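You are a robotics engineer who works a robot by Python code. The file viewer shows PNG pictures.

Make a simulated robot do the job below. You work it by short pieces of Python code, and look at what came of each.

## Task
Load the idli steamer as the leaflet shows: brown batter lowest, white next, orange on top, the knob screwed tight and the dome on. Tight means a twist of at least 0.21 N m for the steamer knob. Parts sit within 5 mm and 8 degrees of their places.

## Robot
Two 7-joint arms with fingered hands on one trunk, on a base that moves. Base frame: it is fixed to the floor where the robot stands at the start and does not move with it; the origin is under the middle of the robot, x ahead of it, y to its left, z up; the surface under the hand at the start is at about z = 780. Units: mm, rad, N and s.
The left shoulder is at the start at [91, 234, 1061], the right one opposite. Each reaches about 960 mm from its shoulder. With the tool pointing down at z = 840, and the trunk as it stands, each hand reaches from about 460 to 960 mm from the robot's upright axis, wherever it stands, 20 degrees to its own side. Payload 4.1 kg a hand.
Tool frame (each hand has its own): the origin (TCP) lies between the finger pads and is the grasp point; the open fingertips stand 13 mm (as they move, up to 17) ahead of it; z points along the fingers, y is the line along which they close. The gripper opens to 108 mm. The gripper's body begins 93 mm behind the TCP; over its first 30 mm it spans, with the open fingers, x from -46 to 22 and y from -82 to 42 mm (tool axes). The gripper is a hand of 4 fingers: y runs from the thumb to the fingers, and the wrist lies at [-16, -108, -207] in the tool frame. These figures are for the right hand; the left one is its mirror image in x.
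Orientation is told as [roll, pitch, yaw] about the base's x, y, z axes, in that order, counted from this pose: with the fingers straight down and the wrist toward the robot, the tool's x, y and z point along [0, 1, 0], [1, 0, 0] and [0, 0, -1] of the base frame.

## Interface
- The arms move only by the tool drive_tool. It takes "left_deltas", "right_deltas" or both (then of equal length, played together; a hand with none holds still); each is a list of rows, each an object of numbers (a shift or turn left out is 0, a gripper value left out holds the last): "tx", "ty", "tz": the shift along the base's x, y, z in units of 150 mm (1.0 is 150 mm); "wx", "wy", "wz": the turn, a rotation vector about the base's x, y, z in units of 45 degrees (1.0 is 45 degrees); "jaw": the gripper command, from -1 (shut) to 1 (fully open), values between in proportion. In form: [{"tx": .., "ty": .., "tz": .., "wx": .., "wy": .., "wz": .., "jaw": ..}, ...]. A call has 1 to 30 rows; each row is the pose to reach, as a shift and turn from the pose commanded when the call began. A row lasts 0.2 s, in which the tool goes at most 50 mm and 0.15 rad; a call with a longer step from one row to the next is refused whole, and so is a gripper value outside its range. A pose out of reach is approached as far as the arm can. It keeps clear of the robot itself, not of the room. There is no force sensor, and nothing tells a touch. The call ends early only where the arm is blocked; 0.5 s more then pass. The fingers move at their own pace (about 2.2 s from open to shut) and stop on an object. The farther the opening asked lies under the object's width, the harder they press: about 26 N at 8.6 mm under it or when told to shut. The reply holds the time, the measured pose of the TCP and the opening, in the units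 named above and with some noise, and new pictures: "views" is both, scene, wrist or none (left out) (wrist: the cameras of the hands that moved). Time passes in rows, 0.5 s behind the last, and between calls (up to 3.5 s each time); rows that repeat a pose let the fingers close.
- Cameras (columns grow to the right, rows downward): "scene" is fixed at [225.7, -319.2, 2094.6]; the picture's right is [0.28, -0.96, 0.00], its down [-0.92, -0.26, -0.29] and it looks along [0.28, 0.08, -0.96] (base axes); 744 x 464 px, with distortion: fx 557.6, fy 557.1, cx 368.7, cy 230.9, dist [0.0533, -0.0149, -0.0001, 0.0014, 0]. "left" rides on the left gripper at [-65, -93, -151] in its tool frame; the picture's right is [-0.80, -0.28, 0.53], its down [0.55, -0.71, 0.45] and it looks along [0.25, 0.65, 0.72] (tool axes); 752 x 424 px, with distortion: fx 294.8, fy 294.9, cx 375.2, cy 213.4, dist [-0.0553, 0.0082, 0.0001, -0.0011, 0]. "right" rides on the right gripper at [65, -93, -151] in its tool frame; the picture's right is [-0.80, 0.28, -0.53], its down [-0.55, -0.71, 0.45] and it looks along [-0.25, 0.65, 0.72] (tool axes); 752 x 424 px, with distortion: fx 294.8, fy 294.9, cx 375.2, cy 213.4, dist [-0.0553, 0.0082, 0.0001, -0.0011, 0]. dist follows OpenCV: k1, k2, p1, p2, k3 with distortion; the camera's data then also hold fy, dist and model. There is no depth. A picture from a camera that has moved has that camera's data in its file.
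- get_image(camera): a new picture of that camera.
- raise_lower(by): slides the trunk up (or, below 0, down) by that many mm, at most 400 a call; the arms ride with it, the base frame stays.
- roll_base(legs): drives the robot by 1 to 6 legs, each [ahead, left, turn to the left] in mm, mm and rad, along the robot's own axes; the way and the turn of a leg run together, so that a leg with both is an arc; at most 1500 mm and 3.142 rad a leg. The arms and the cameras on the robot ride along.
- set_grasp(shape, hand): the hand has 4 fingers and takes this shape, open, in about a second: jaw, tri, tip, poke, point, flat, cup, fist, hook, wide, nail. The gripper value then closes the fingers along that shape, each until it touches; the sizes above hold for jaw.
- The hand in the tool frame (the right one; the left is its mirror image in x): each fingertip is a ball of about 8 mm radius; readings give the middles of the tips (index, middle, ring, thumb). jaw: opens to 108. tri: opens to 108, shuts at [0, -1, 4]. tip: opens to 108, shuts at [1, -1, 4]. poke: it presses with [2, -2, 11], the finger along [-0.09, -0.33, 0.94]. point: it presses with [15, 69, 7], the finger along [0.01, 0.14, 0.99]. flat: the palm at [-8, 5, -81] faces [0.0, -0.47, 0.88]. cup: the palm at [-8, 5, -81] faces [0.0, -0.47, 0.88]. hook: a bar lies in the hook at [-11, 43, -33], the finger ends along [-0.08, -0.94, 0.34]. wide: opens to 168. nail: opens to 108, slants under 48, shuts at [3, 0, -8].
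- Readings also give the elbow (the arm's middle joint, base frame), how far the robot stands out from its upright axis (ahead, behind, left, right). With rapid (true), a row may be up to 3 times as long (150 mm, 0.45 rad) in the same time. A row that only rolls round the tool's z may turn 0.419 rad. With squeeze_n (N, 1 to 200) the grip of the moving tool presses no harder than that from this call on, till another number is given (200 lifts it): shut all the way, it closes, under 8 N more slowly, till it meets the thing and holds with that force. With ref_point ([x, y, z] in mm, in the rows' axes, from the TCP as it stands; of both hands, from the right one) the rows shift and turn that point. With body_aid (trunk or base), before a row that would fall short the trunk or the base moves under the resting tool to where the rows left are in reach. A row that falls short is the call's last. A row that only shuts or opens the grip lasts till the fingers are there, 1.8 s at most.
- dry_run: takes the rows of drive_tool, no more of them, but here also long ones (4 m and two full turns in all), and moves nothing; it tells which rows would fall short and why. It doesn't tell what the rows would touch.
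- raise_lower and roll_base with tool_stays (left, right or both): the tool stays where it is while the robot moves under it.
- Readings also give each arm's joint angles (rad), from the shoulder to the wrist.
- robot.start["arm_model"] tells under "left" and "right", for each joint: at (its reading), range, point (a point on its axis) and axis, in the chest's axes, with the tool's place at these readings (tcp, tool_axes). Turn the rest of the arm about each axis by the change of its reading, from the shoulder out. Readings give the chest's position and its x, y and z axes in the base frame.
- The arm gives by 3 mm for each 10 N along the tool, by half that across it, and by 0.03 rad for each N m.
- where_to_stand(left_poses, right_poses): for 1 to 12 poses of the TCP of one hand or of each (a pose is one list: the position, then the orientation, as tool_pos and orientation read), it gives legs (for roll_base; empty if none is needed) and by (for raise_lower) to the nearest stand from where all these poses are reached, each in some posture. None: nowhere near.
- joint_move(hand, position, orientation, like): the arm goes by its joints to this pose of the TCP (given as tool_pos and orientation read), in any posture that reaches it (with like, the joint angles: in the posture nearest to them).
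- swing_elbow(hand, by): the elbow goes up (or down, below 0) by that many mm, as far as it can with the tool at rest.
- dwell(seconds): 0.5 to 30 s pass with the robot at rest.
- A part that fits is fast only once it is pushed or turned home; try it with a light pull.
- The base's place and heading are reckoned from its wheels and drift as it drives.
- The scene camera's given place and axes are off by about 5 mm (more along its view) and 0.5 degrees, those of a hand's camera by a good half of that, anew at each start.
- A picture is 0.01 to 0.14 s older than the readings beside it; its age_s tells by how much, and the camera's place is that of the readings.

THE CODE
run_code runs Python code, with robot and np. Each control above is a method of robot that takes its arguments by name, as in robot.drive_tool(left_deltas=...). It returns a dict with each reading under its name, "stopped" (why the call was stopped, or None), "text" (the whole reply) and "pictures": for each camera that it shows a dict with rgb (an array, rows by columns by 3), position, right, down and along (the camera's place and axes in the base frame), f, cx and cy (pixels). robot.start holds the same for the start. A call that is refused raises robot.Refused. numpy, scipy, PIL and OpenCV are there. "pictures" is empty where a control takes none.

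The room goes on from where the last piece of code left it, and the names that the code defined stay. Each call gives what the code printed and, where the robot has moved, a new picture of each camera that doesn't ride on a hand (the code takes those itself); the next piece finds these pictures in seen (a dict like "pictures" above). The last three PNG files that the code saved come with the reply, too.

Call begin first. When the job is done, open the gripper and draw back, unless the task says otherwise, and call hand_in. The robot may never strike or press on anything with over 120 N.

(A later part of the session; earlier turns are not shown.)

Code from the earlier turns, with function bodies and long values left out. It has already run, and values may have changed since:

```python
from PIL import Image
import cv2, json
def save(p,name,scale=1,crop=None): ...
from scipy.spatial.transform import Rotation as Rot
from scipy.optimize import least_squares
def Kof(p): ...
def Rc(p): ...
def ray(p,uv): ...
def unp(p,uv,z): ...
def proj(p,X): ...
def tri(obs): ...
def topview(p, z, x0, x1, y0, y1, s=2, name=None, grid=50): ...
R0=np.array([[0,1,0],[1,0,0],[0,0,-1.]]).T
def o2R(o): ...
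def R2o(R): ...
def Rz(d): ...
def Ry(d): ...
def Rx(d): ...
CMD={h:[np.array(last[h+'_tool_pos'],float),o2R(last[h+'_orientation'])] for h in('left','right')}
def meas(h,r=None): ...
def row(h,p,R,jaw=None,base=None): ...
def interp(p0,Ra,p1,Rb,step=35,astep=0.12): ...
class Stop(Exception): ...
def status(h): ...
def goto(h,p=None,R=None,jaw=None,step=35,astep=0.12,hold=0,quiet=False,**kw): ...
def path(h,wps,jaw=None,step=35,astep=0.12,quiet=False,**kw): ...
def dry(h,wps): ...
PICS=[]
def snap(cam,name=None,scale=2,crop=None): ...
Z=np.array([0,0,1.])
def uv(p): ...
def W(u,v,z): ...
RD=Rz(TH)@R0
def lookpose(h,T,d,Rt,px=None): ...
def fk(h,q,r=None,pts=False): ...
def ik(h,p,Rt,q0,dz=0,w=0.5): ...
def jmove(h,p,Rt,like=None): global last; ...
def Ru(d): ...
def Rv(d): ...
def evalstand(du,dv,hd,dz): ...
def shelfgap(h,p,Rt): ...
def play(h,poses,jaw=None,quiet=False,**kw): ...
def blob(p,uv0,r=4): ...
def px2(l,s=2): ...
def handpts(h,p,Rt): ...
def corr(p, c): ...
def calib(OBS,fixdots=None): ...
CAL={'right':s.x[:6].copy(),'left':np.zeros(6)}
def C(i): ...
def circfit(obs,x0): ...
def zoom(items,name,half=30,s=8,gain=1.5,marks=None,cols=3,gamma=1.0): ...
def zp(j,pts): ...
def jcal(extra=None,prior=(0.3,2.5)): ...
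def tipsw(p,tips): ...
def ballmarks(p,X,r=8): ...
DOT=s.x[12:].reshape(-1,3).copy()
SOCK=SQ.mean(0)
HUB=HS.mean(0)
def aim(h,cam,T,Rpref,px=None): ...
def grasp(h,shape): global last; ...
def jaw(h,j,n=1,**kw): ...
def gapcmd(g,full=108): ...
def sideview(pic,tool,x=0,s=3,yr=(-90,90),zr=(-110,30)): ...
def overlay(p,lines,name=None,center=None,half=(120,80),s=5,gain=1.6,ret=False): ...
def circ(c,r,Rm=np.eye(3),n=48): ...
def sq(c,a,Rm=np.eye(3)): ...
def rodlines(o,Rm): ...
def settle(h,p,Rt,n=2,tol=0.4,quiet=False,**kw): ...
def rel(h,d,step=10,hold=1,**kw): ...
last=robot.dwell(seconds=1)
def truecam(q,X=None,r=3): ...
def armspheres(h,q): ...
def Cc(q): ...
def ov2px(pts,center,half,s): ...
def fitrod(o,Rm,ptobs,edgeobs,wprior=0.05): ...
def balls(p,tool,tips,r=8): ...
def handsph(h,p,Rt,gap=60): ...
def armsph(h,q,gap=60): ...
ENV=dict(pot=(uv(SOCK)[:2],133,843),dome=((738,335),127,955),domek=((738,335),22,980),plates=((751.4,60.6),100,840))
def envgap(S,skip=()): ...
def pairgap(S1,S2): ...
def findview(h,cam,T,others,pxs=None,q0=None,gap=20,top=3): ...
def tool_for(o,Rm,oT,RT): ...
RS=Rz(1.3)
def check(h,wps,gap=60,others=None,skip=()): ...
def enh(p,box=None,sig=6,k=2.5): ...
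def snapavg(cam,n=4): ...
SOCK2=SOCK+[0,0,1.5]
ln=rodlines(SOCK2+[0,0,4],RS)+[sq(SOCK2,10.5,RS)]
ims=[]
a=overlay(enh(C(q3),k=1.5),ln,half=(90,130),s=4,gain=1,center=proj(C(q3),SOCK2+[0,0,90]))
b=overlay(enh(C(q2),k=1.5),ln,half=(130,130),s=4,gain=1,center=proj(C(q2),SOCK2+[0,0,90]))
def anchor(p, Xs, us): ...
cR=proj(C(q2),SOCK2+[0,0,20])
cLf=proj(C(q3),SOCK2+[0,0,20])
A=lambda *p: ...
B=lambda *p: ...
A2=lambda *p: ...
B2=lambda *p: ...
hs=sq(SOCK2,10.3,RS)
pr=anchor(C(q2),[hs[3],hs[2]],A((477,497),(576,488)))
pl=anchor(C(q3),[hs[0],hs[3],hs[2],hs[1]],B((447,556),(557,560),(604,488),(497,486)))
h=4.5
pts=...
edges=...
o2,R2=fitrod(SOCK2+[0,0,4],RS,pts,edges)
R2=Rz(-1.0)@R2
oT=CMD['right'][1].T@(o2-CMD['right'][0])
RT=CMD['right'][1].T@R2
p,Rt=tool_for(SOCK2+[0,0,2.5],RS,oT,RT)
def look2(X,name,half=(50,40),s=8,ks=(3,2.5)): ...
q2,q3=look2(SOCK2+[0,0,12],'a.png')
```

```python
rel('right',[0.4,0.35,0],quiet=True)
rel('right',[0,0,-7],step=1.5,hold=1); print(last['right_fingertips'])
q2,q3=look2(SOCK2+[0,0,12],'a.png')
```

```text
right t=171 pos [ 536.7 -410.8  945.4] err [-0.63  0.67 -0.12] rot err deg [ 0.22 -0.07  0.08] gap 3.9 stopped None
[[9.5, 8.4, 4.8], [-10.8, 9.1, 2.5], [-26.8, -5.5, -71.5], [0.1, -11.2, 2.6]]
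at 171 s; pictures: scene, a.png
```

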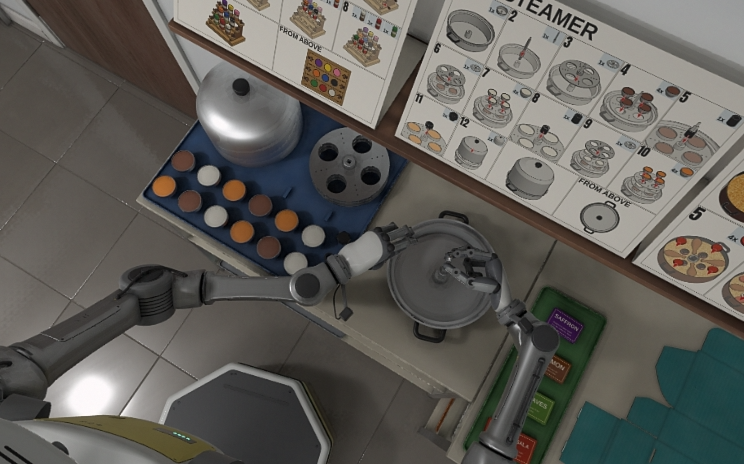

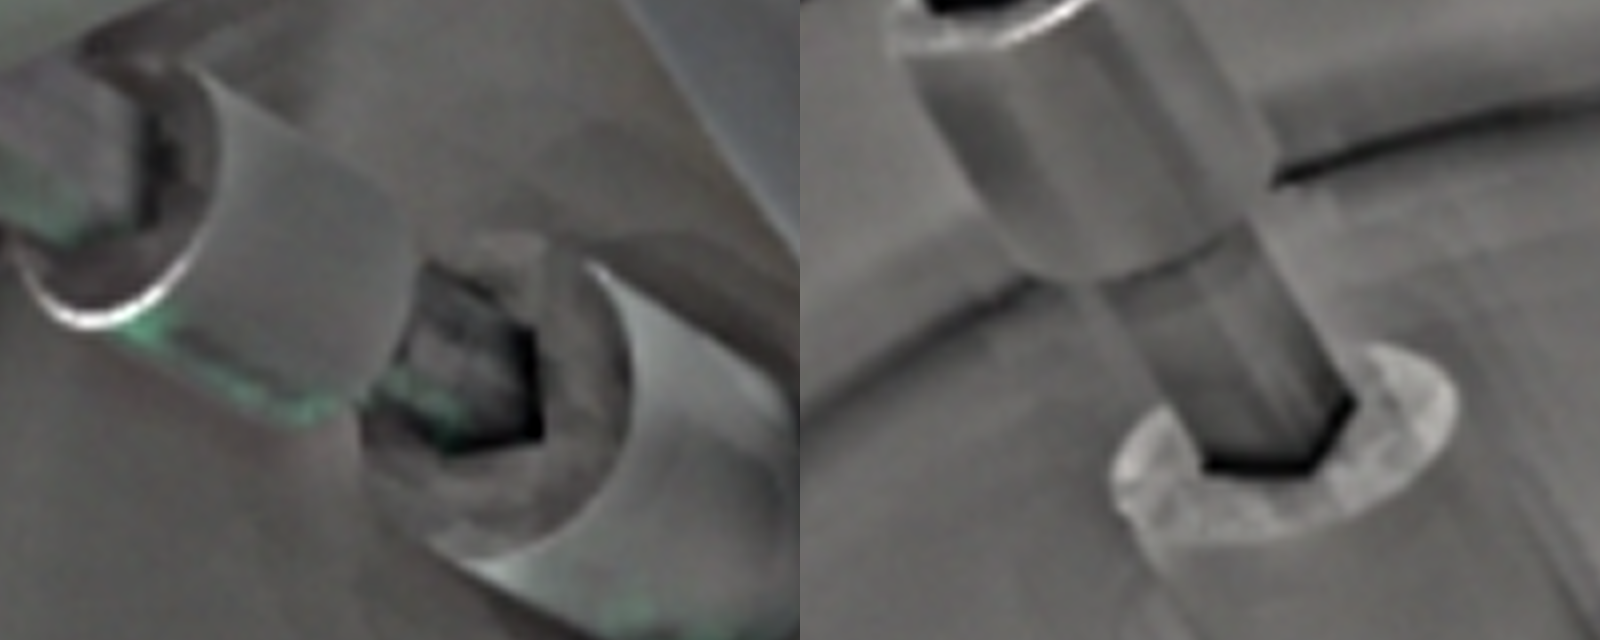

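```python
rel('right',[0,0,-22],step=2.5,hold=1); print(last['right_fingertips'],envgap(armsph('right',last['right_joint angles'],10)))
q2,q3=look2(SOCK2+[0,0,12],'a.png')
```

```text
right t=174 pos [ 537.3 -411.1  922.8] err [-0.03  0.37 -0.72] rot err deg [ 0.11 -0.06  0.08] gap 3.5 stopped None
[[9.5, 8.4, 4.8], [-8.7, 8.5, 3.2], [-26.8, -5.5, -71.5], [0.1, -11.2, 2.6]] (np.float64(19.988433307409537), 'box3')
at 174 s; pictures: scene, a.png
```

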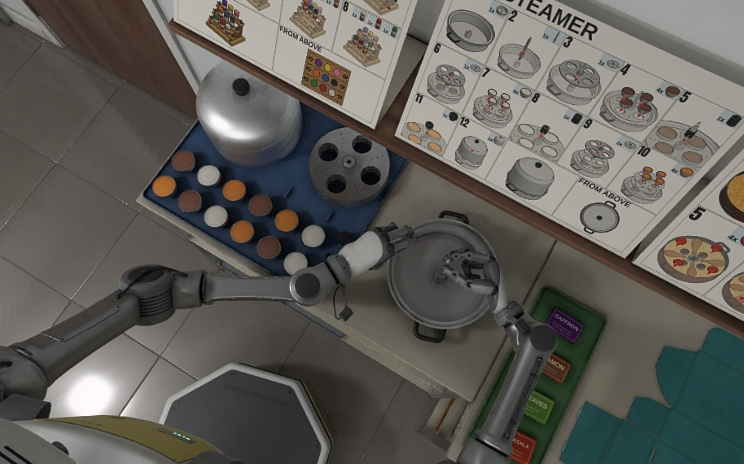

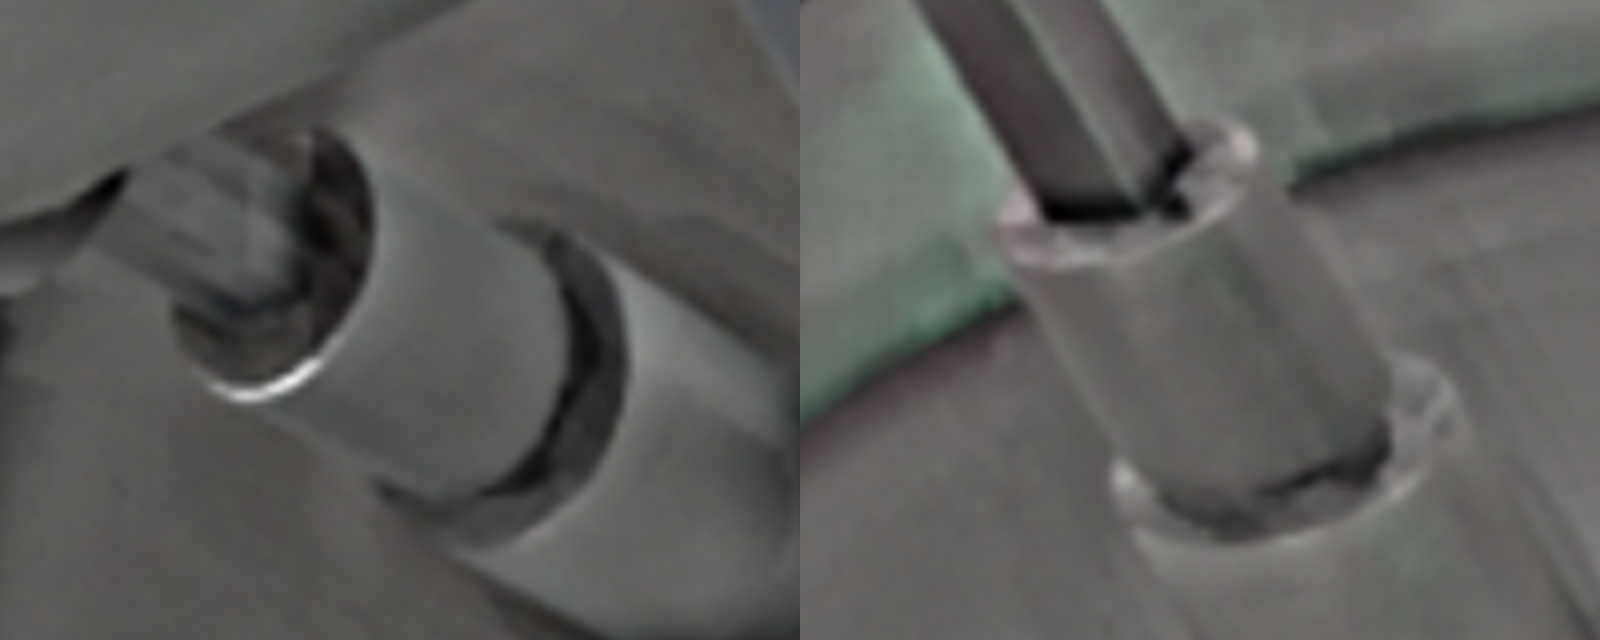

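```python
ims=[]
def crop(q,c,half=(35,35),s=7,k=2.5):
    e=enh(q,k=k); x0,y0=int(c[0]-half[0]),int(c[1]-half[1]); M=np.array([[s,0,-x0*s+(s-1)/2],[0,s,-y0*s+(s-1)/2]],float)
    return cv2.warpAffine(e['rgb'],M,(2*half[0]*s,2*half[1]*s),flags=cv2.INTER_CUBIC)
c=proj(C(q3),SOCK2+[0,0,12])
for dz in (-3,-2,-2):
    rel('right',[0,0,dz],step=1,hold=1); print(last['right_fingertips']); ims.append(crop(snapavg('left',3),c))
Image.fromarray(np.hstack(ims)).save('a.png')
```

```text
right t=175 pos [ 537.9 -411.4  920.5] err [ 0.57  0.07 -0.02] rot err deg [ 0.11 -0.06  0.08] gap 3.5 stopped None
[[9.5, 8.4, 4.8], [-8.7, 8.5, 3.2], [-26.8, -5.5, -71.5], [0.1, -11.2, 2.6]]
right t=176 pos [ 537.7 -411.9  920. ] err [ 0.37 -0.43  1.48] rot err deg [ 0.22 -0.18  0.19] gap 3.5 stopped None
[[9.5, 8.4, 4.8], [-8.7, 8.5, 3.2], [-26.8, -5.5, -71.5], [0.1, -11.2, 2.6]]
right t=177 pos [ 537.7 -411.6  919.5] err [ 0.37 -0.13  2.98] rot err deg [ 0.22 -0.18  0.19] gap 3.5 stopped None
[[9.5, 8.4, 4.8], [-8.7, 8.5, 3.2], [-26.8, -5.5, -71.5], [0.5, -11.9, 3.5]]
at 177 s; pictures: scene, a.png
```

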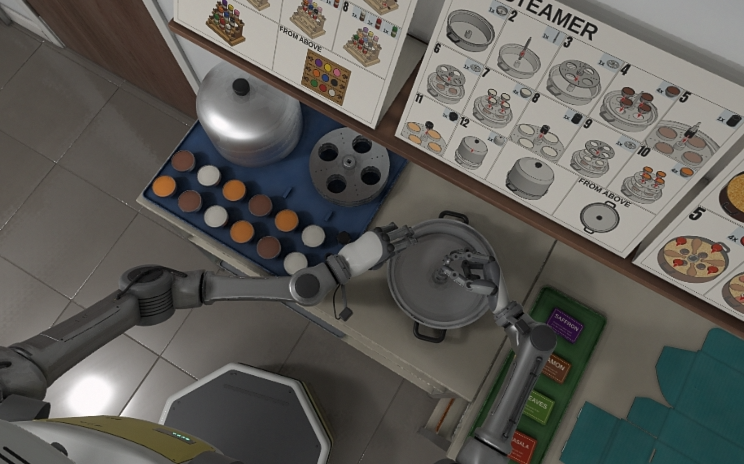

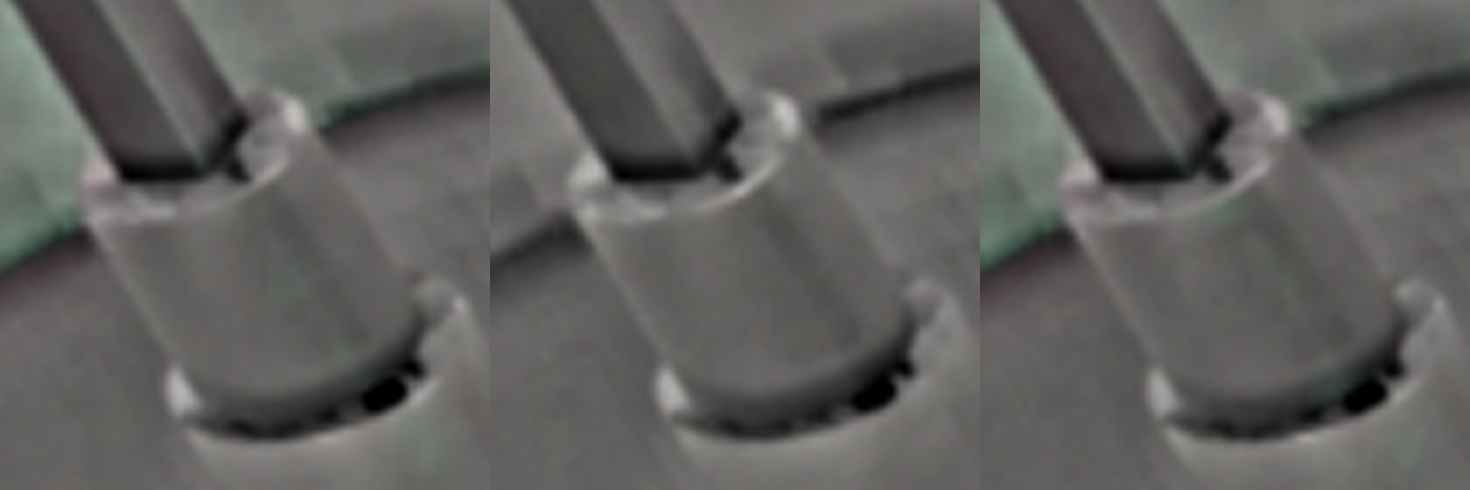

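```python
rel('right',[0,0,3.5],step=2,quiet=True)
jaw('right',gapcmd(40),2)
goto('right',CMD['right'][0]-CMD['right'][1][:,2]*50+[0,0,15],step=12,hold=2)
q2=snapavg('right',3); q3=snapavg('left',3)
ln=rodlines(SOCK2-[0,0,29.5],RS)
a=overlay(enh(C(q3),k=1.5),ln,half=(80,110),s=4,gain=1,center=proj(C(q3),SOCK2+[0,0,70])); b=overlay(enh(C(q2),k=1.5),ln,half=(130,110),s=4,gain=1,center=proj(C(q2),SOCK2+[0,0,70]))
Image.fromarray(np.hstack([a,b])).save('b.png')
```

```text
right jaw -0.26 gap 40.9 [[10.6, 28.2, 3.8], [-9.7, 27.1, 3.9], [-27.2, -7.9, -59.5], [-2.3, -28.3, 3.4]]
right t=181 pos [ 536.6 -462.1  935.6] err [-0.27 -0.63  0.45] rot err deg [ 0.11 -0.06  0.08] gap 40.4 stopped None
at 181 s; pictures: scene, b.png
```

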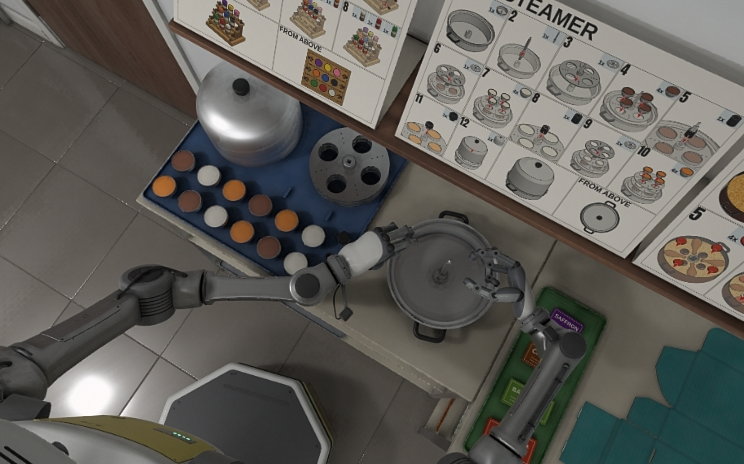

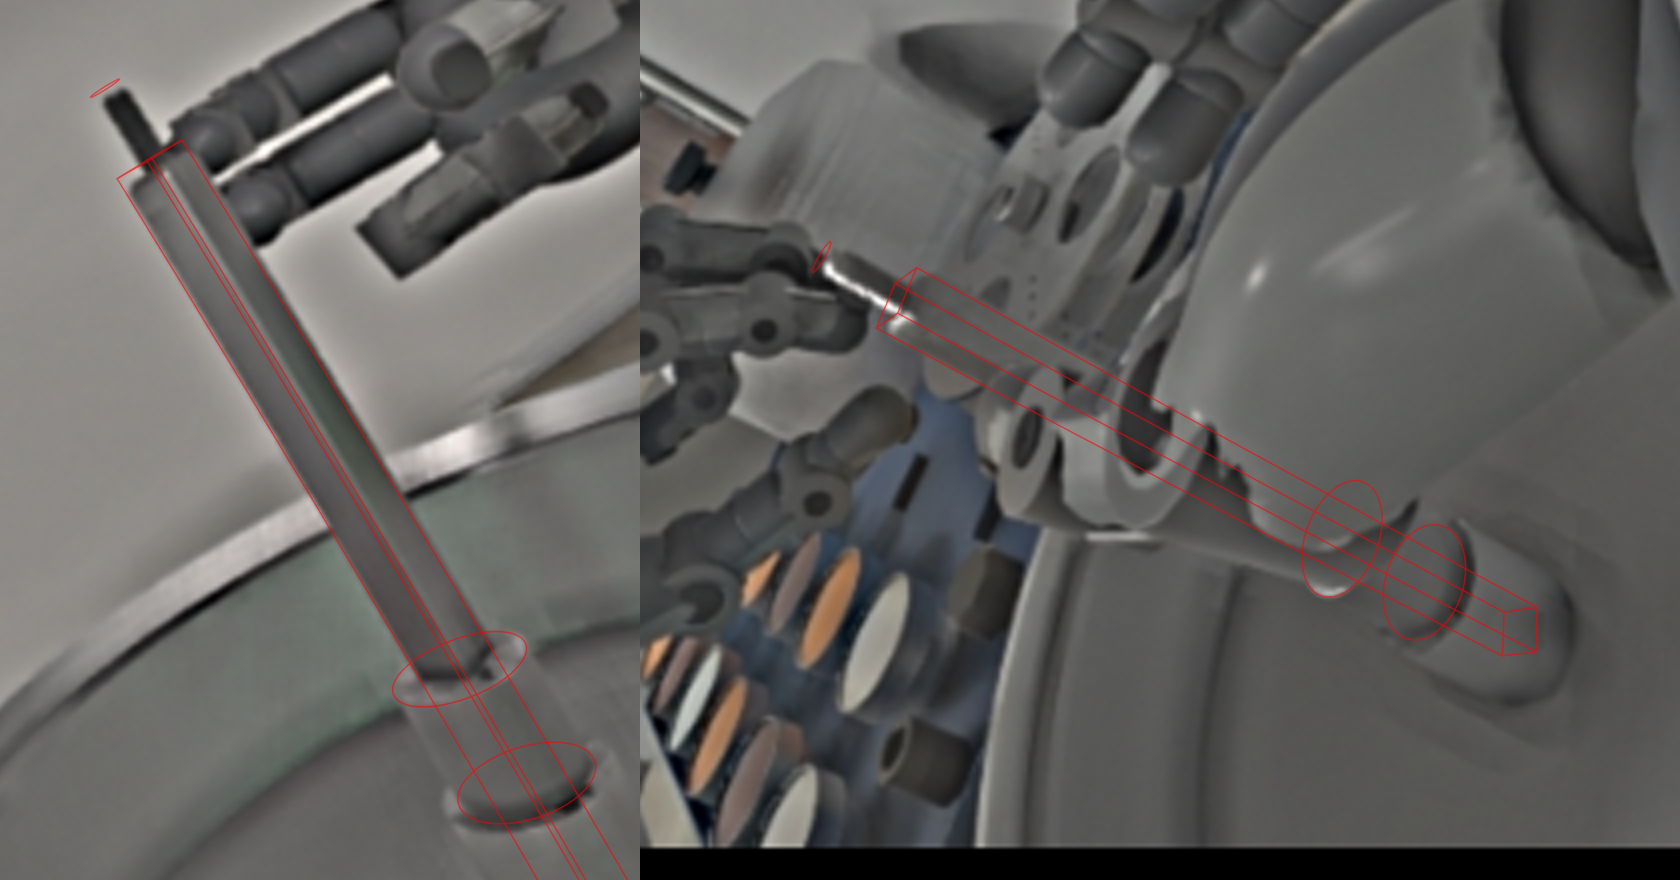

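```python
AX=SOCK2[:2].copy()
ENV['rod']=(uv(SOCK2)[:2],8,963)
RLv=Rz(-35)@Rv(-25)@Ru(10)@RD; pLv=W(570,190,925)
wps=[(W(560,-60,990),CMD['left'][1]),(W(540,150,980),RLv),(pLv,RLv)]
g=check('left',wps,20)
path('left',wps)
def Rtilt(yaw,a): return Rz(yaw)@Rx(a)@R0
RPk=Rtilt(-15,18)
hubT=np.array([0,0.3,4.0])   # hub axis at the height of the pads, in the tool frame
ZPL=822.9
pk=np.r_[HUB[:2],ZPL+12.4]-RPk@hubT
wps=[(CMD['right'][0]+[0,0,90],CMD['right'][1]),(W(590,-260,1040),Rtilt(-5,45)),(W(620,-100,1000),RPk),(pk+W(-30,0,70),RPk),(pk+[0,0,35],RPk)]
g=check('right',wps,50)
```

```text
env gap 49 box2, other arm 132 | every row is in reach
left t=185 pos [597.9  44.  925. ] err [-1.37  0.68  0.  ] rot err deg [0.08 0.11 0.01] gap 15.4 stopped None
env gap 14 plates, other arm 103 | every row is in reach
at 185 s; pictures: scene
```

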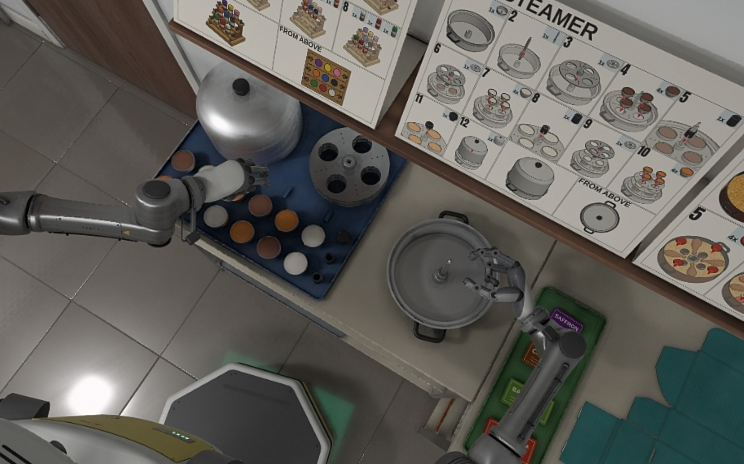

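```python
RPl=Rtilt(1.3,18)
jaw('right',gapcmd(60),1)
TIP=np.r_[AX,961.0]
path('right',[(CMD['right'][0]+[0,0,90],CMD['right'][1]),(TIP+[0,-20,60],Rtilt(0,45)),(TIP+[0,0,30],RPl)],quiet=True); rel('right',[0,0,0],hold=2)
print(last['right_joint angles'],last['right_elbow'])
qs=[snapavg('right',2)]
goto('right',TIP+[70,-70,20],RPl,hold=2); qs.append(snapavg('right',2))
goto('right',TIP+[-20,-80,0],RPl,hold=2); qs.append(snapavg('right',2))
zoom([(q,proj(C(q),TIP)) for q in qs],'a.png',30,8,1.6,marks=[proj(C(q),[TIP,TIP-[0,0,15.5]]) for q in qs]); QT=qs
```

```text
right jaw 0.11 gap 57.9 [[10.7, 38.3, 3.6], [-9.0, 38.4, 3.5], [-26.1, -7.2, -60.1], [-4.1, -38.4, 3.3]]
right t=189 pos [ 535.9 -411.1  990.7] err [ 0.24 -0.08 -0.3 ] rot err deg [0.1  0.06 0.08] gap 58.6 stopped None
[0.316, 1.52, -0.356, 2.054, 1.358, -0.84, 0.735] [96.1, -593.8, 1186.8]
Traceback (most recent call last):
  File "code58", line 8, in <module>
    goto('right',TIP+[70,-70,20],RPl,hold=2); qs.append(snapavg('right',2))
    ~~~~^^^^^^^^^^^^^^^^^^^^^^^^^^^^^^^^^^^^
  File "code3", line 46, in goto
    return play(h,poses,jaw,quiet,**kw)
  File "code16", line 13, in play
    if g<10: raise Stop('shelf gap %.0f'%g)
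             ^^^^^^^^^^^^^^^^^^^^^^^^^^^^^^
Stop: shelf gap -8
at 189 s; pictures: scene
```

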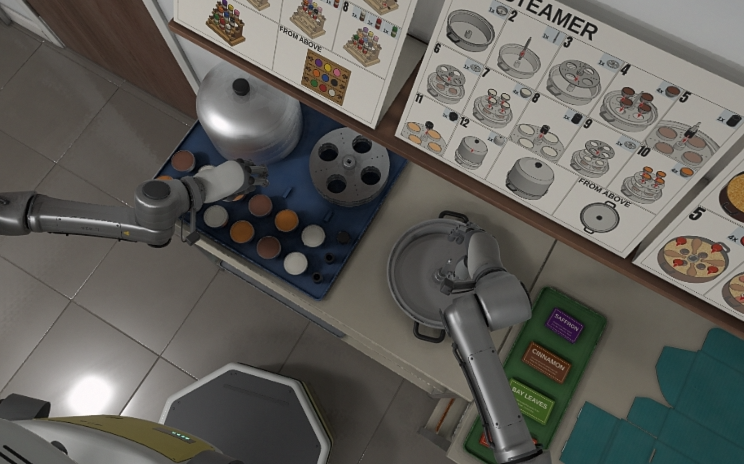

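```python
goto('right',TIP+[10,-90,20],RPl,hold=2); qs.append(snapavg('right',2))
goto('right',TIP+[-60,-20,30],RPl,hold=2); qs.append(snapavg('right',2))
zoom([(q,proj(C(q),TIP)) for q in qs],'a.png',30,8,1.6,marks=[proj(C(q),[TIP,TIP-[0,0,15.5]]) for q in qs]); QT=qs
```

```text
right t=191 pos [ 546.  -501.4  980.8] err [ 0.34 -0.38 -0.2 ] rot err deg [0.1  0.06 0.08] gap 58.6 stopped None
right t=193 pos [ 476.5 -430.4  991.1] err [0.84 0.62 0.1 ] rot err deg [0.11 0.   0.25] gap 58.6 stopped None
at 193 s; pictures: scene, a.png
```

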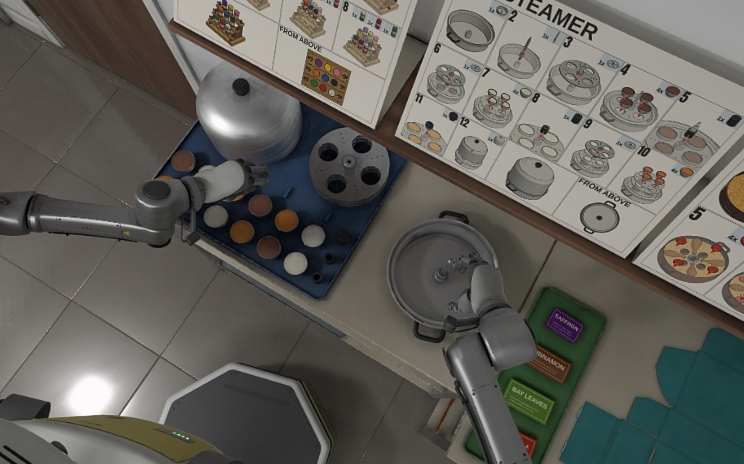

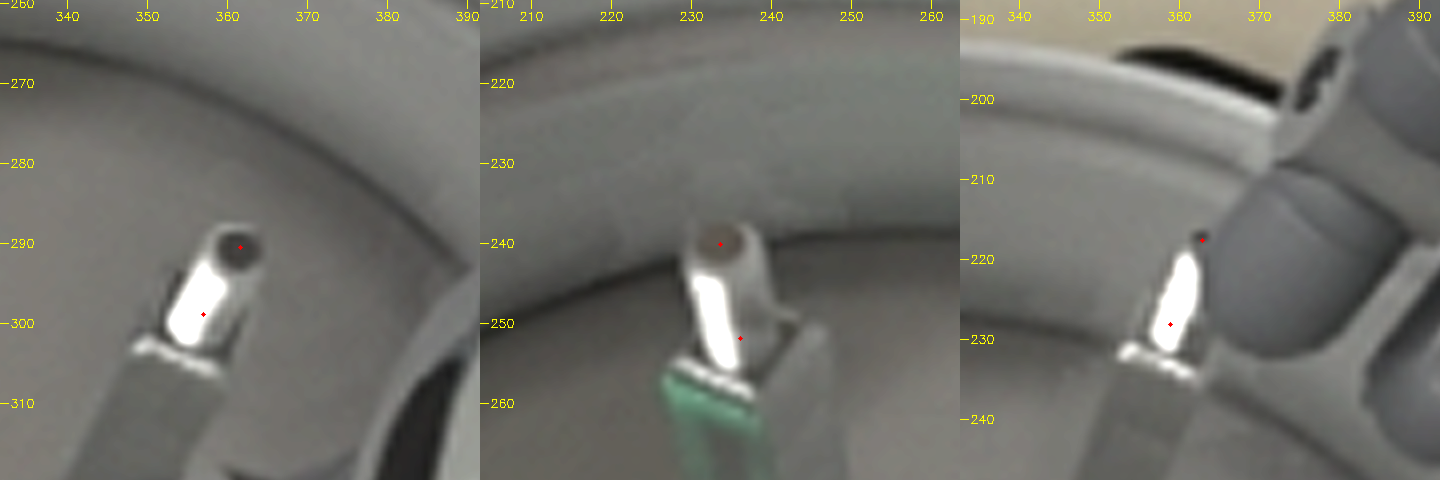

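```python
jaw('right',gapcmd(46),1)
wps=[(W(600,-100,1010),RPk),(pk+W(-50,0,90),RPk),(pk+[0,0,30],RPk)]
g=check('right',wps,50)
path('right',wps,quiet=True); rel('right',[0,0,0],hold=2); print(last['right_joint angles'],last['right_elbow'])
PD=(DOT-np.r_[DOT.mean(0)])@Rz(-15)   # dots in the plate's frame
rr=np.linalg.norm(PD[:,:2],axis=1).reshape(4,3).mean(0); print(rr)
PD=np.array([[sx*r/np.sqrt(2),sy*r/np.sqrt(2),0] for sx,sy in((-1,1),(-1,-1),(1,-1),(1,1)) for r in rr])
def platelines(o,Rm):
    return [circ(o,99,Rm,96),circ(o+Rm[:,2]*15,14,Rm),circ(o,14,Rm),sq(o+Rm[:,2]*15,10.4,Rm)]+[circ(o+Rm@np.array([61*np.cos(t),61*np.sin(t),0]),25.3,Rm) for t in np.arange(4)*np.pi/2]
def fitplate(qs,o,Rm,free=(0,1,2,3,4,5),search=(6,2.0),verbose=True,wp=0.02):
    free=list(free)
    for tol in search:
        obs=[]
        for q in qs:
            c=C(q) if 'anch' not in q else q
            for k,X in enumerate(PD@Rm.T+o):
                u=proj(c,X); rad=int(np.clip(round(2.6*295/np.linalg.norm(X-c['position'])+1.2),3,6))
                b=blob(q,u,rad)
                if b is not None and np.linalg.norm(b-u)<tol: obs.append((c,k,b))
        def pose(y):
            x=np.zeros(6); x[free]=y; return o+x[:3],Rot.from_rotvec(x[3:]/100).as_matrix()@Rm
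        def f(y):
            oo,RR=pose(y); return np.r_[np.concatenate([proj(c,oo+RR@PD[k])-b for c,k,b in obs]),y*wp]
        s=least_squares(f,np.zeros(len(free)),loss='cauchy',f_scale=0.7); o,Rm=pose(s.x)
    if verbose: print('plate',o,Rot.from_matrix(Rm).as_euler('xyz',degrees=True),'n',len(obs),'rms %.2f'%np.sqrt(np.mean(s.fun[:-len(free)]**2)))
    return o,Rm
q2=snapavg('right',2); q3=snapavg('left',2)
op=np.r_[HUB[:2],ZPL]
o_r,R_r=fitplate([q2],op,Rz(-15)); o_l,R_l=fitplate([q3],op,Rz(-15))
Image.fromarray(np.hstack([overlay(C(q),platelines(op,Rz(-15)),half=(150,120),s=2.5,gain=1.3) for q in (q2,q3)])).save('a.png')
```

```text
right jaw -0.15 gap 46.3 [[8.7, 30.3, 3.7], [-9.0, 31.7, 4.7], [-27.2, -8.6, -59.4], [-2.9, -31.1, 2.9]]
env gap 9 plates, other arm 100 | every row is in reach
right t=199 pos [ 742.5 -127.5  868.5] err [ 0.31  0.7  -0.6 ] rot err deg [0.09 0.15 0.16] gap 47.1 stopped None
[0.895, 0.627, -0.915, 1.489, 0.557, -1.108, 1.354] [337.2, -374.6, 1032.3]
[57.96 70.96 83.87]
plate [ 742.57 -125.55  821.99] [  0.37  -0.09 -14.91] n 9 rms 0.12
plate [ 742.94 -126.23  821.27] [  0.2   -0.39 -14.64] n 9 rms 0.48
at 199 s; pictures: scene, a.png
```

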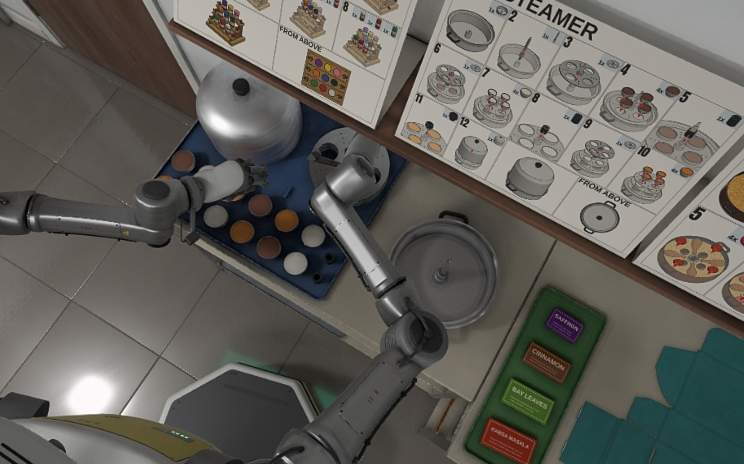

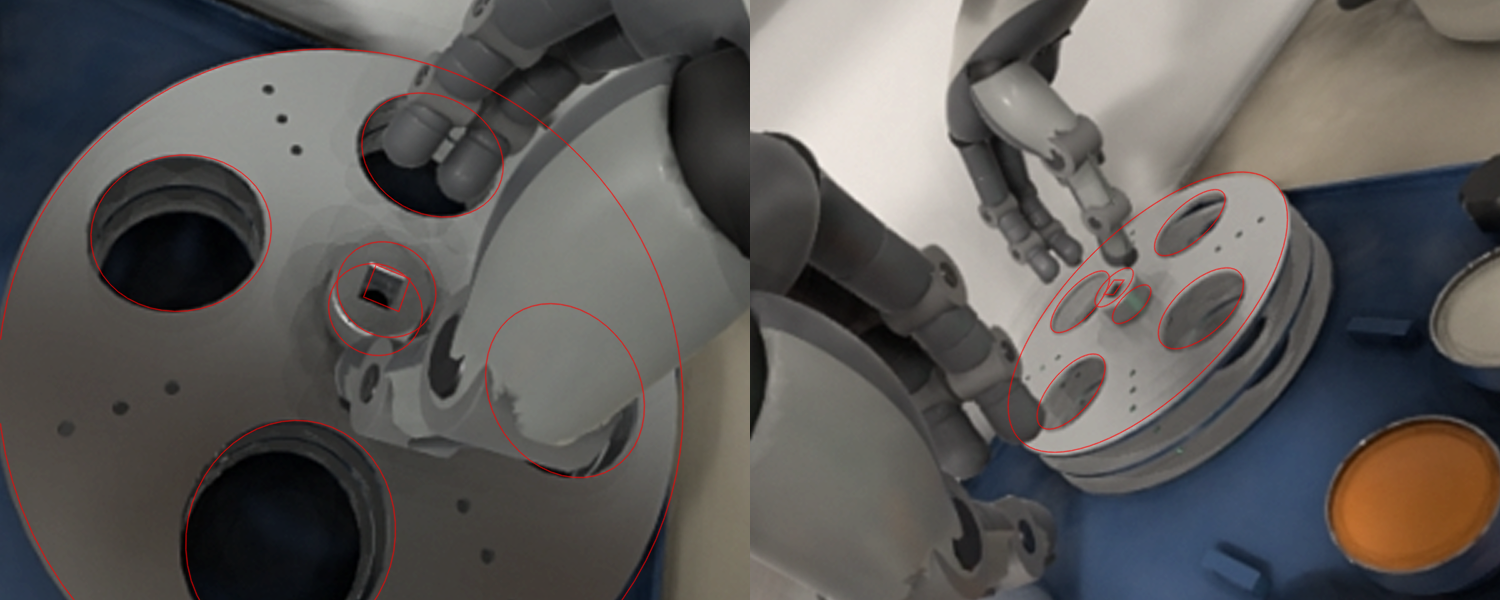

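```python
pk=np.array([742.7,-126.4,822.4+12.4])-RPk@hubT
goto('right',pk,RPk,step=6,hold=2)
qa=snap('left')
jaw('right',-1,3,squeeze_n=22)
qb=snap('left'); q=snapavg('right',2); o_r,R_r=fitplate([q],o_r,R_r)
rel('right',[0,0,12],step=4,hold=2); print(last['right_fingertips'])
qc=snapavg('left',2); q2=snapavg('right',2)
o_r,R_r=fitplate([q2],o_r+[0,0,12],R_r,search=(9,4,2))
c=proj(C(qa),HUB)
zoom([(qa,c),(qb,c),(qc,c)],'a.png',40,6,1.3)
overlay(C(q2),platelines(o_r,R_r),'b.png',half=(200,160),s=2.5,gain=1.3);
```

```text
right t=201 pos [ 741.7 -126.2  839.1] err [-0.39  1.32  0.5 ] rot err deg [0.06 0.04 0.16] gap 47.0 stopped None
right jaw -1 gap 22.4 [[10.8, 19.0, 3.4], [-9.6, 19.7, 3.9], [-27.7, -7.8, -67.9], [-0.2, -16.9, 2.9]]
plate [ 742.78 -126.13  823.32] [  0.21   0.1  -16.07] n 9 rms 0.11
right t=205 pos [ 742.9 -128.2  850.8] err [ 0.81 -0.68  0.2 ] rot err deg [-0.02  0.18  0.22] gap 22.3 stopped None
[[10.8, 19.0, 3.4], [-9.6, 19.7, 3.9], [-27.0, -5.1, -70.9], [-0.2, -16.9, 2.9]]
plate [ 743.7  -126.26  834.03] [  0.75   0.51 -16.06] n 9 rms 0.09
at 205 s; pictures: scene, a.png, b.png
```

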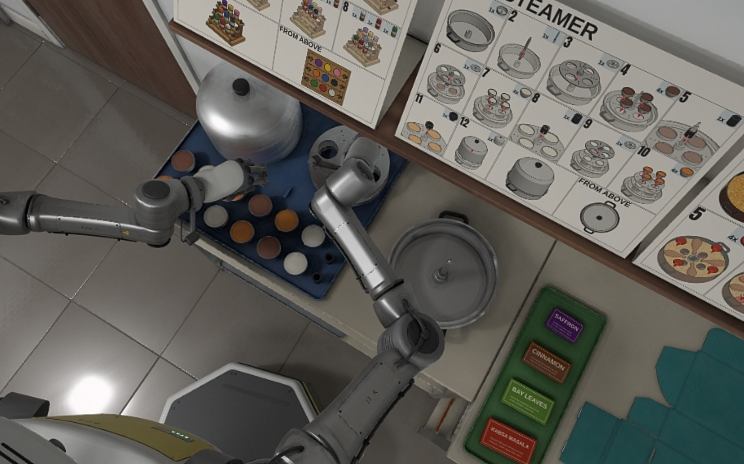

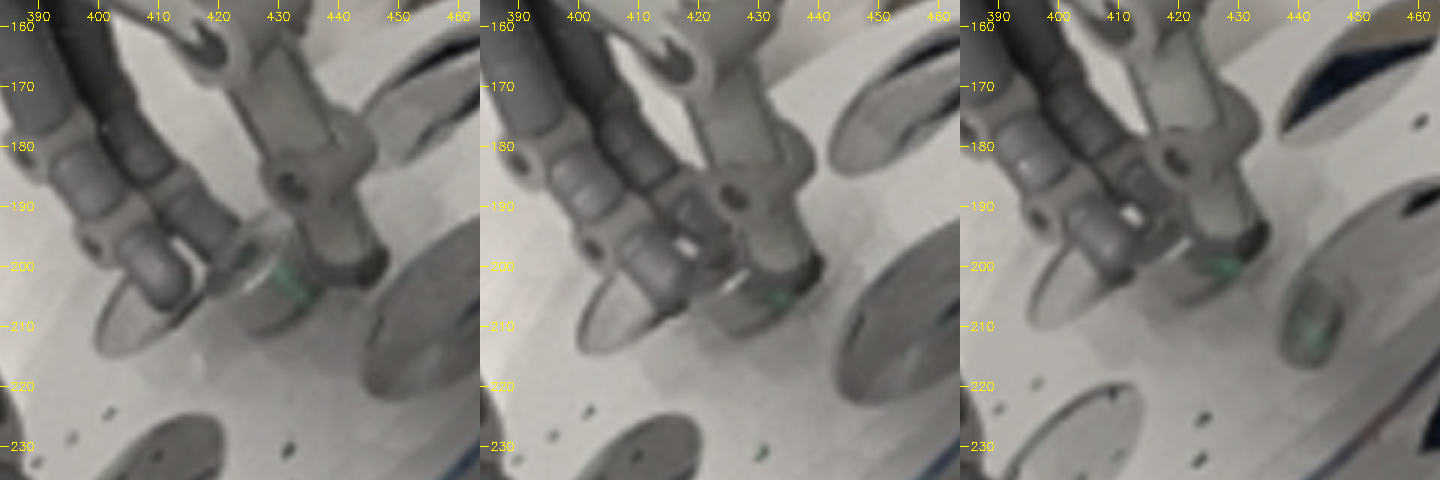

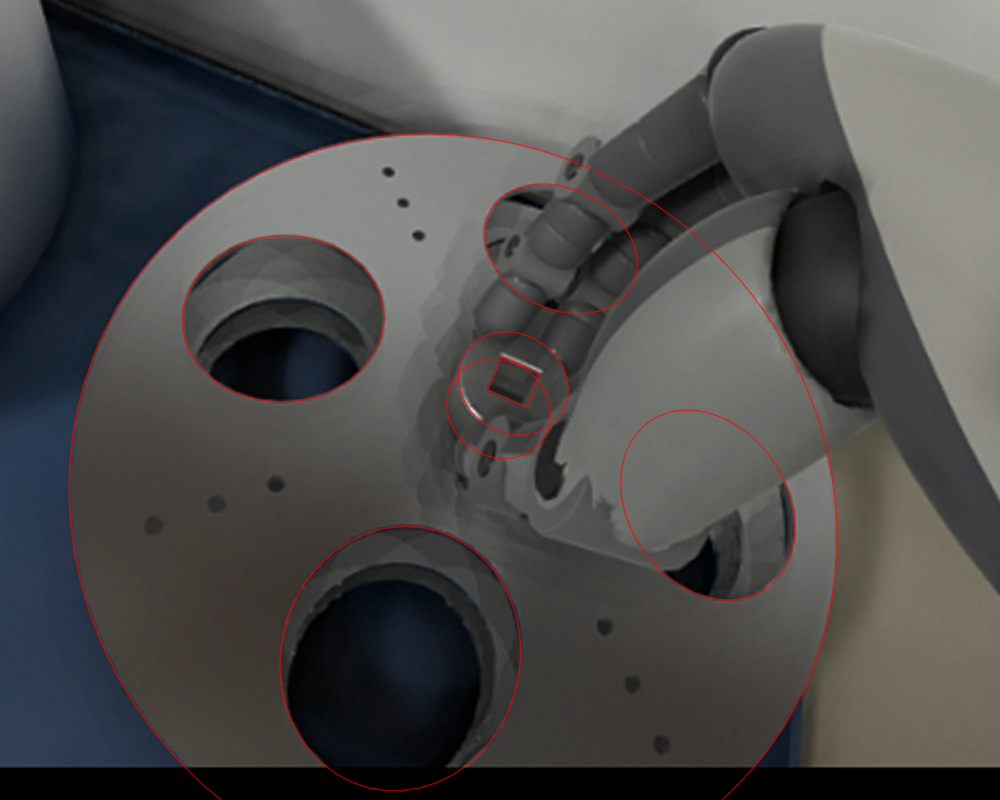

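```python
MOUNT={}
for h in('right','left'):
    ps=[p for p in PICS if p['cam']==h]
    t=np.median([p['tool'][1].T@(p['position']-p['tool'][0]) for p in ps],0)
    Rm=Rot.from_matrix([p['tool'][1].T@Rc(p).T for p in ps]).mean().as_matrix()
    MOUNT[h]=(t,Rm); print(h,t,np.std([p['tool'][1].T@(p['position']-p['tool'][0]) for p in ps],0))
def Cm(q,w=1.0):
    # camera placed by the commanded pose (w=1), the reading (w=0) or a blend
    t,Rm=MOUNT[q['cam']]; p,Rt=q['cmd']; a=dict(q)
    a['position']=w*(p+Rt@t)+(1-w)*np.array(q['position'])
    M=w*(Rt@Rm).T+(1-w)*Rc(q); a['right'],a['down'],a['along']=M
    a=corr(a,CAL[q['cam']]); a['anch']=True; return a
def inhand(o,Rm,h='right'): return CMD[h][1].T@(o-CMD[h][0]),CMD[h][1].T@Rm
def world(oT,RT,h='right'): return CMD[h][0]+CMD[h][1]@oT,CMD[h][1]@RT
print('tip by cmd',tri([(Cm(q),u) for q,u in zip(QT[:2],[(361.3,290.6),(233.5,239.8)])]))
o_r,R_r=fitplate([Cm(q2)],o_r,R_r); oT,RT=inhand(o_r,R_r); print(oT)
pA,RA=tool_for(np.r_[AX,985],RS,oT,RT)
wps=[(CMD['right'][0]+W(-12,-15,20),RPk),(W(700,-10,900),RPk),(W(630,-70,995),RPk),(pA,RA)]
g=check('right',wps,30)
path('right',wps,step=22,quiet=True); rel('right',[0,0,0],hold=2)
q2=snapavg('right',2); o_r,R_r=fitplate([Cm(q2)],*world(oT,RT)); oT,RT=inhand(o_r,R_r); print(oT)
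def potobst(zs=(845,880,915,950,985)):
    O=[]
    for z in zs:
        O+=[(np.r_[AX+80*np.array([np.cos(t),np.sin(t)]),z],22) for t in np.linspace(0,6.28,16)]
        O+=handsph('right',np.r_[AX,z+15],RPl,30)
    return O
v3=findview('left',SOCK+[-130,230,110],SOCK+[0,0,90],potobst(),top=4)
```

```text
right [  65.45  -94.5  -151.43] [1.06 0.64 0.7 ]
left [ -65.48  -93.49 -150.87] [0.64 0.6  0.82]
tip by cmd (array([ 536.  , -410.89,  961.34]), [[0.4, -1.0], [-0.5, 1.0]])
plate [ 743.46 -125.3   834.86] [  0.78   0.34 -16.21] n 9 rms 0.09
[-2.49  0.75 15.75]
env gap 11 plates, other arm 113 | every row is in reach
right t=212 pos [ 534.7 -412.1  999.4] err [-0.23  1.23 -1.37] rot err deg [ 0.03 -0.08 -0.17] gap 21.6 stopped None
plate [ 535.37 -411.15  986.29] [ 0.51  2.77 -0.13] n 9 rms 0.17
[-2.22  0.46 14.48]
gap 37 margin 0.50 turn 19 (520, 110) [ 620.45 -101.65  884.83] [  5.06 -43.74 -47.56] [ 0.84  0.1  -1.26  1.33 -0.62 -0.57  1.45]
gap 43 margin 0.58 turn 42 (620, 220) [624.37 -98.92 942.61] [ -8.58 -65.14 -34.37] [ 1.08  0.18 -1.57  1.24 -1.12 -0.89  2.4 ]
gap 35 margin 0.55 turn 28 (520, 110) [ 624.82 -101.71  925.32] [ 32.97 -44.59 -68.73] [ 0.99  0.15 -1.41  1.37 -0.73 -0.7   1.41]
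gap 37 margin 0.45 turn 46 (620, 220) [624.06 -94.81 900.54] [-38.18 -52.    -7.26] [ 0.95  0.15 -1.48  1.21 -1.06 -0.81  2.55]
at 212 s; pictures: scene
```

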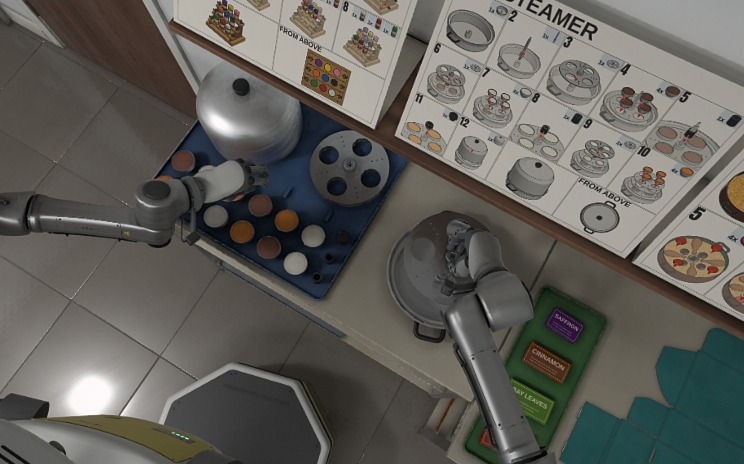

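```python
pv,Rv_=v3[0][5],v3[0][6]
wps=[(W(570,20,940),Rv_),(pv,Rv_)]
g=check('left',wps,20,potobst())
if min(g)>15: path('left',wps+[(pv,Rv_)])
def refit(n=2):
    global oT,RT,q2,o_r,R_r
    q2=snapavg('right',n); o_r,R_r=fitplate([Cm(q2)],*world(oT,RT)); oT,RT=inhand(o_r,R_r); print('   in hand',oT,'gap',last['right_finger_gap'])
refit()
AXT=np.array([535.8,-410.9])
goto('right',*tool_for(np.r_[AXT,968],RS,oT,RT),step=8,hold=2); refit()
q3=snap('left','a.png')
```

```text
env gap 34 box2, other arm 37 | every row is in reach
left t=215 pos [ 576.  -253.3  885.7] err [-0.12 -1.55  0.87] rot err deg [ 0.01  0.02 -0.35] gap 15.4 stopped None
plate [ 535.21 -410.3   986.14] [2.35 2.65 1.63] n 9 rms 0.17
   in hand [-1.44  0.33 14.88] gap 20.5
right t=216 pos [ 533.3 -412.4  983.3] err [-1.51  0.95  0.59] rot err deg [0.   0.24 0.15] gap 20.7 stopped None
plate [ 535.35 -411.27  967.96] [0.54 1.33 0.69] n 9 rms 0.21
   in hand [-1.78 -0.14 14.8 ] gap 20.7
at 216 s; pictures: scene, a.png
```

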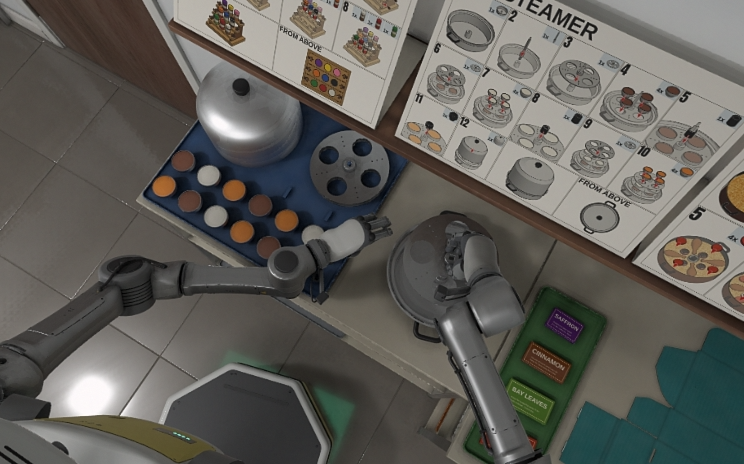

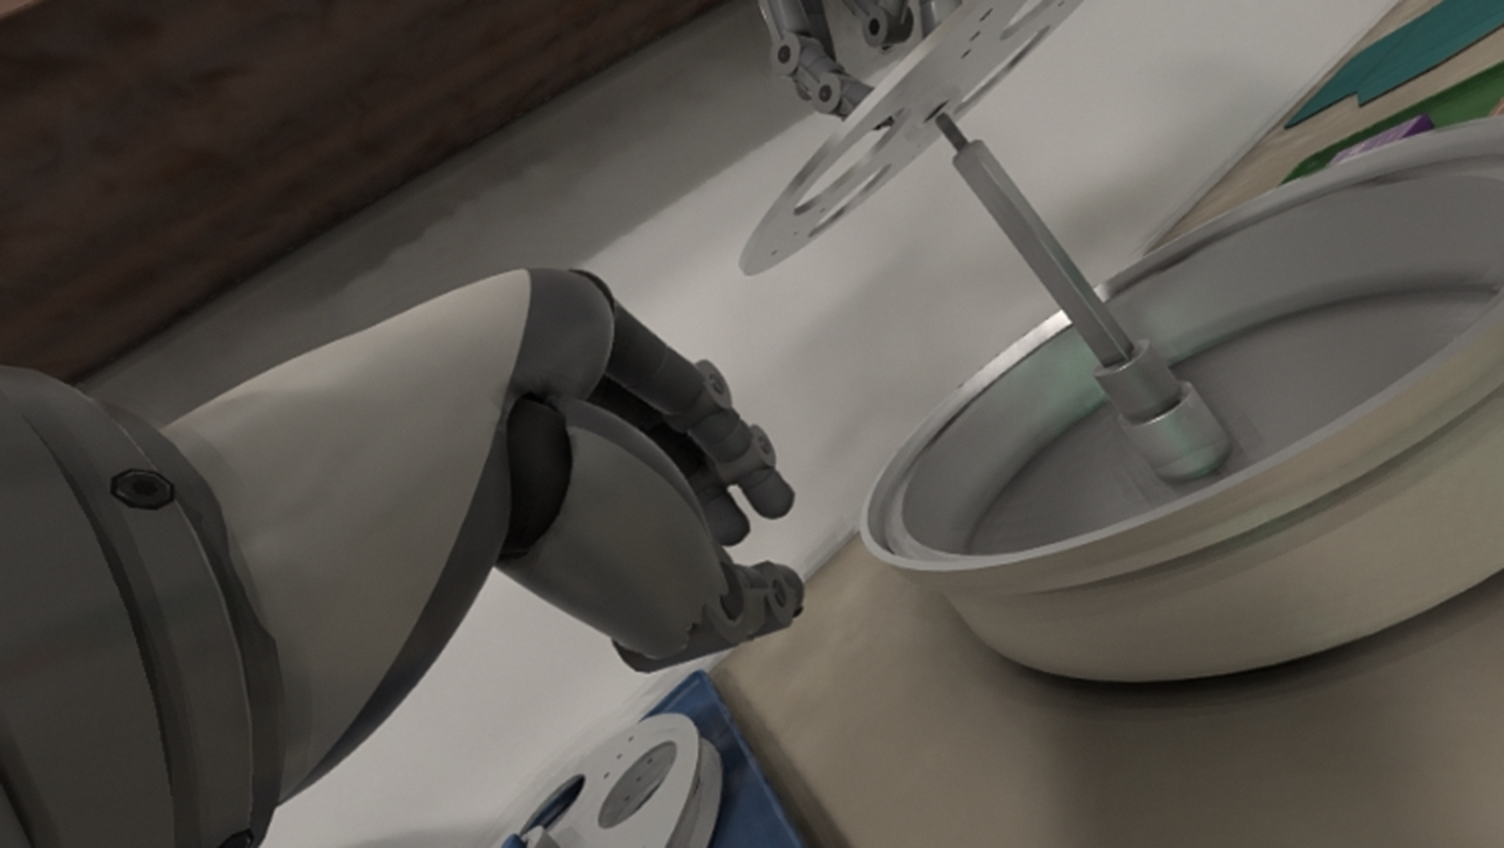

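```python
ims=[]
for z in (953,938):
    goto('right',*tool_for(np.r_[AXT,z],RS,oT,RT),step=4,hold=1); refit(1)
    q3=snap('left'); ims.append(crop(q3,proj(C(q3),np.r_[AXT,950]),k=1.5)); ims.append(crop(q2,(378,280),k=1.5))
Image.fromarray(np.vstack([np.hstack(ims[:2]),np.hstack(ims[2:])])).save('a.png'); print(np.degrees(R2o(CMD['right'][1])))
```

```text
right t=218 pos [ 534.4 -412.8  968. ] err [-0.54  0.06  0.24] rot err deg [-0.05  0.24  0.07] gap 21.1 stopped None
plate [ 535.99 -411.07  952.95] [-1.35 -0.88  0.9 ] n 9 rms 0.12
   in hand [-1.97  0.04 14.82] gap 21.1
right t=220 pos [ 534.9 -412.2  952.3] err [-0.1   0.84 -0.48] rot err deg [-0.26 -0.09  0.02] gap 21.1 stopped None
plate [ 535.48 -410.78  937.9 ] [1.08 0.63 1.61] n 9 rms 0.28
   in hand [-1.87 -0.28 14.94] gap 21.1
[15.62 -3.42  3.29]
at 219 s; pictures: scene, a.png
```

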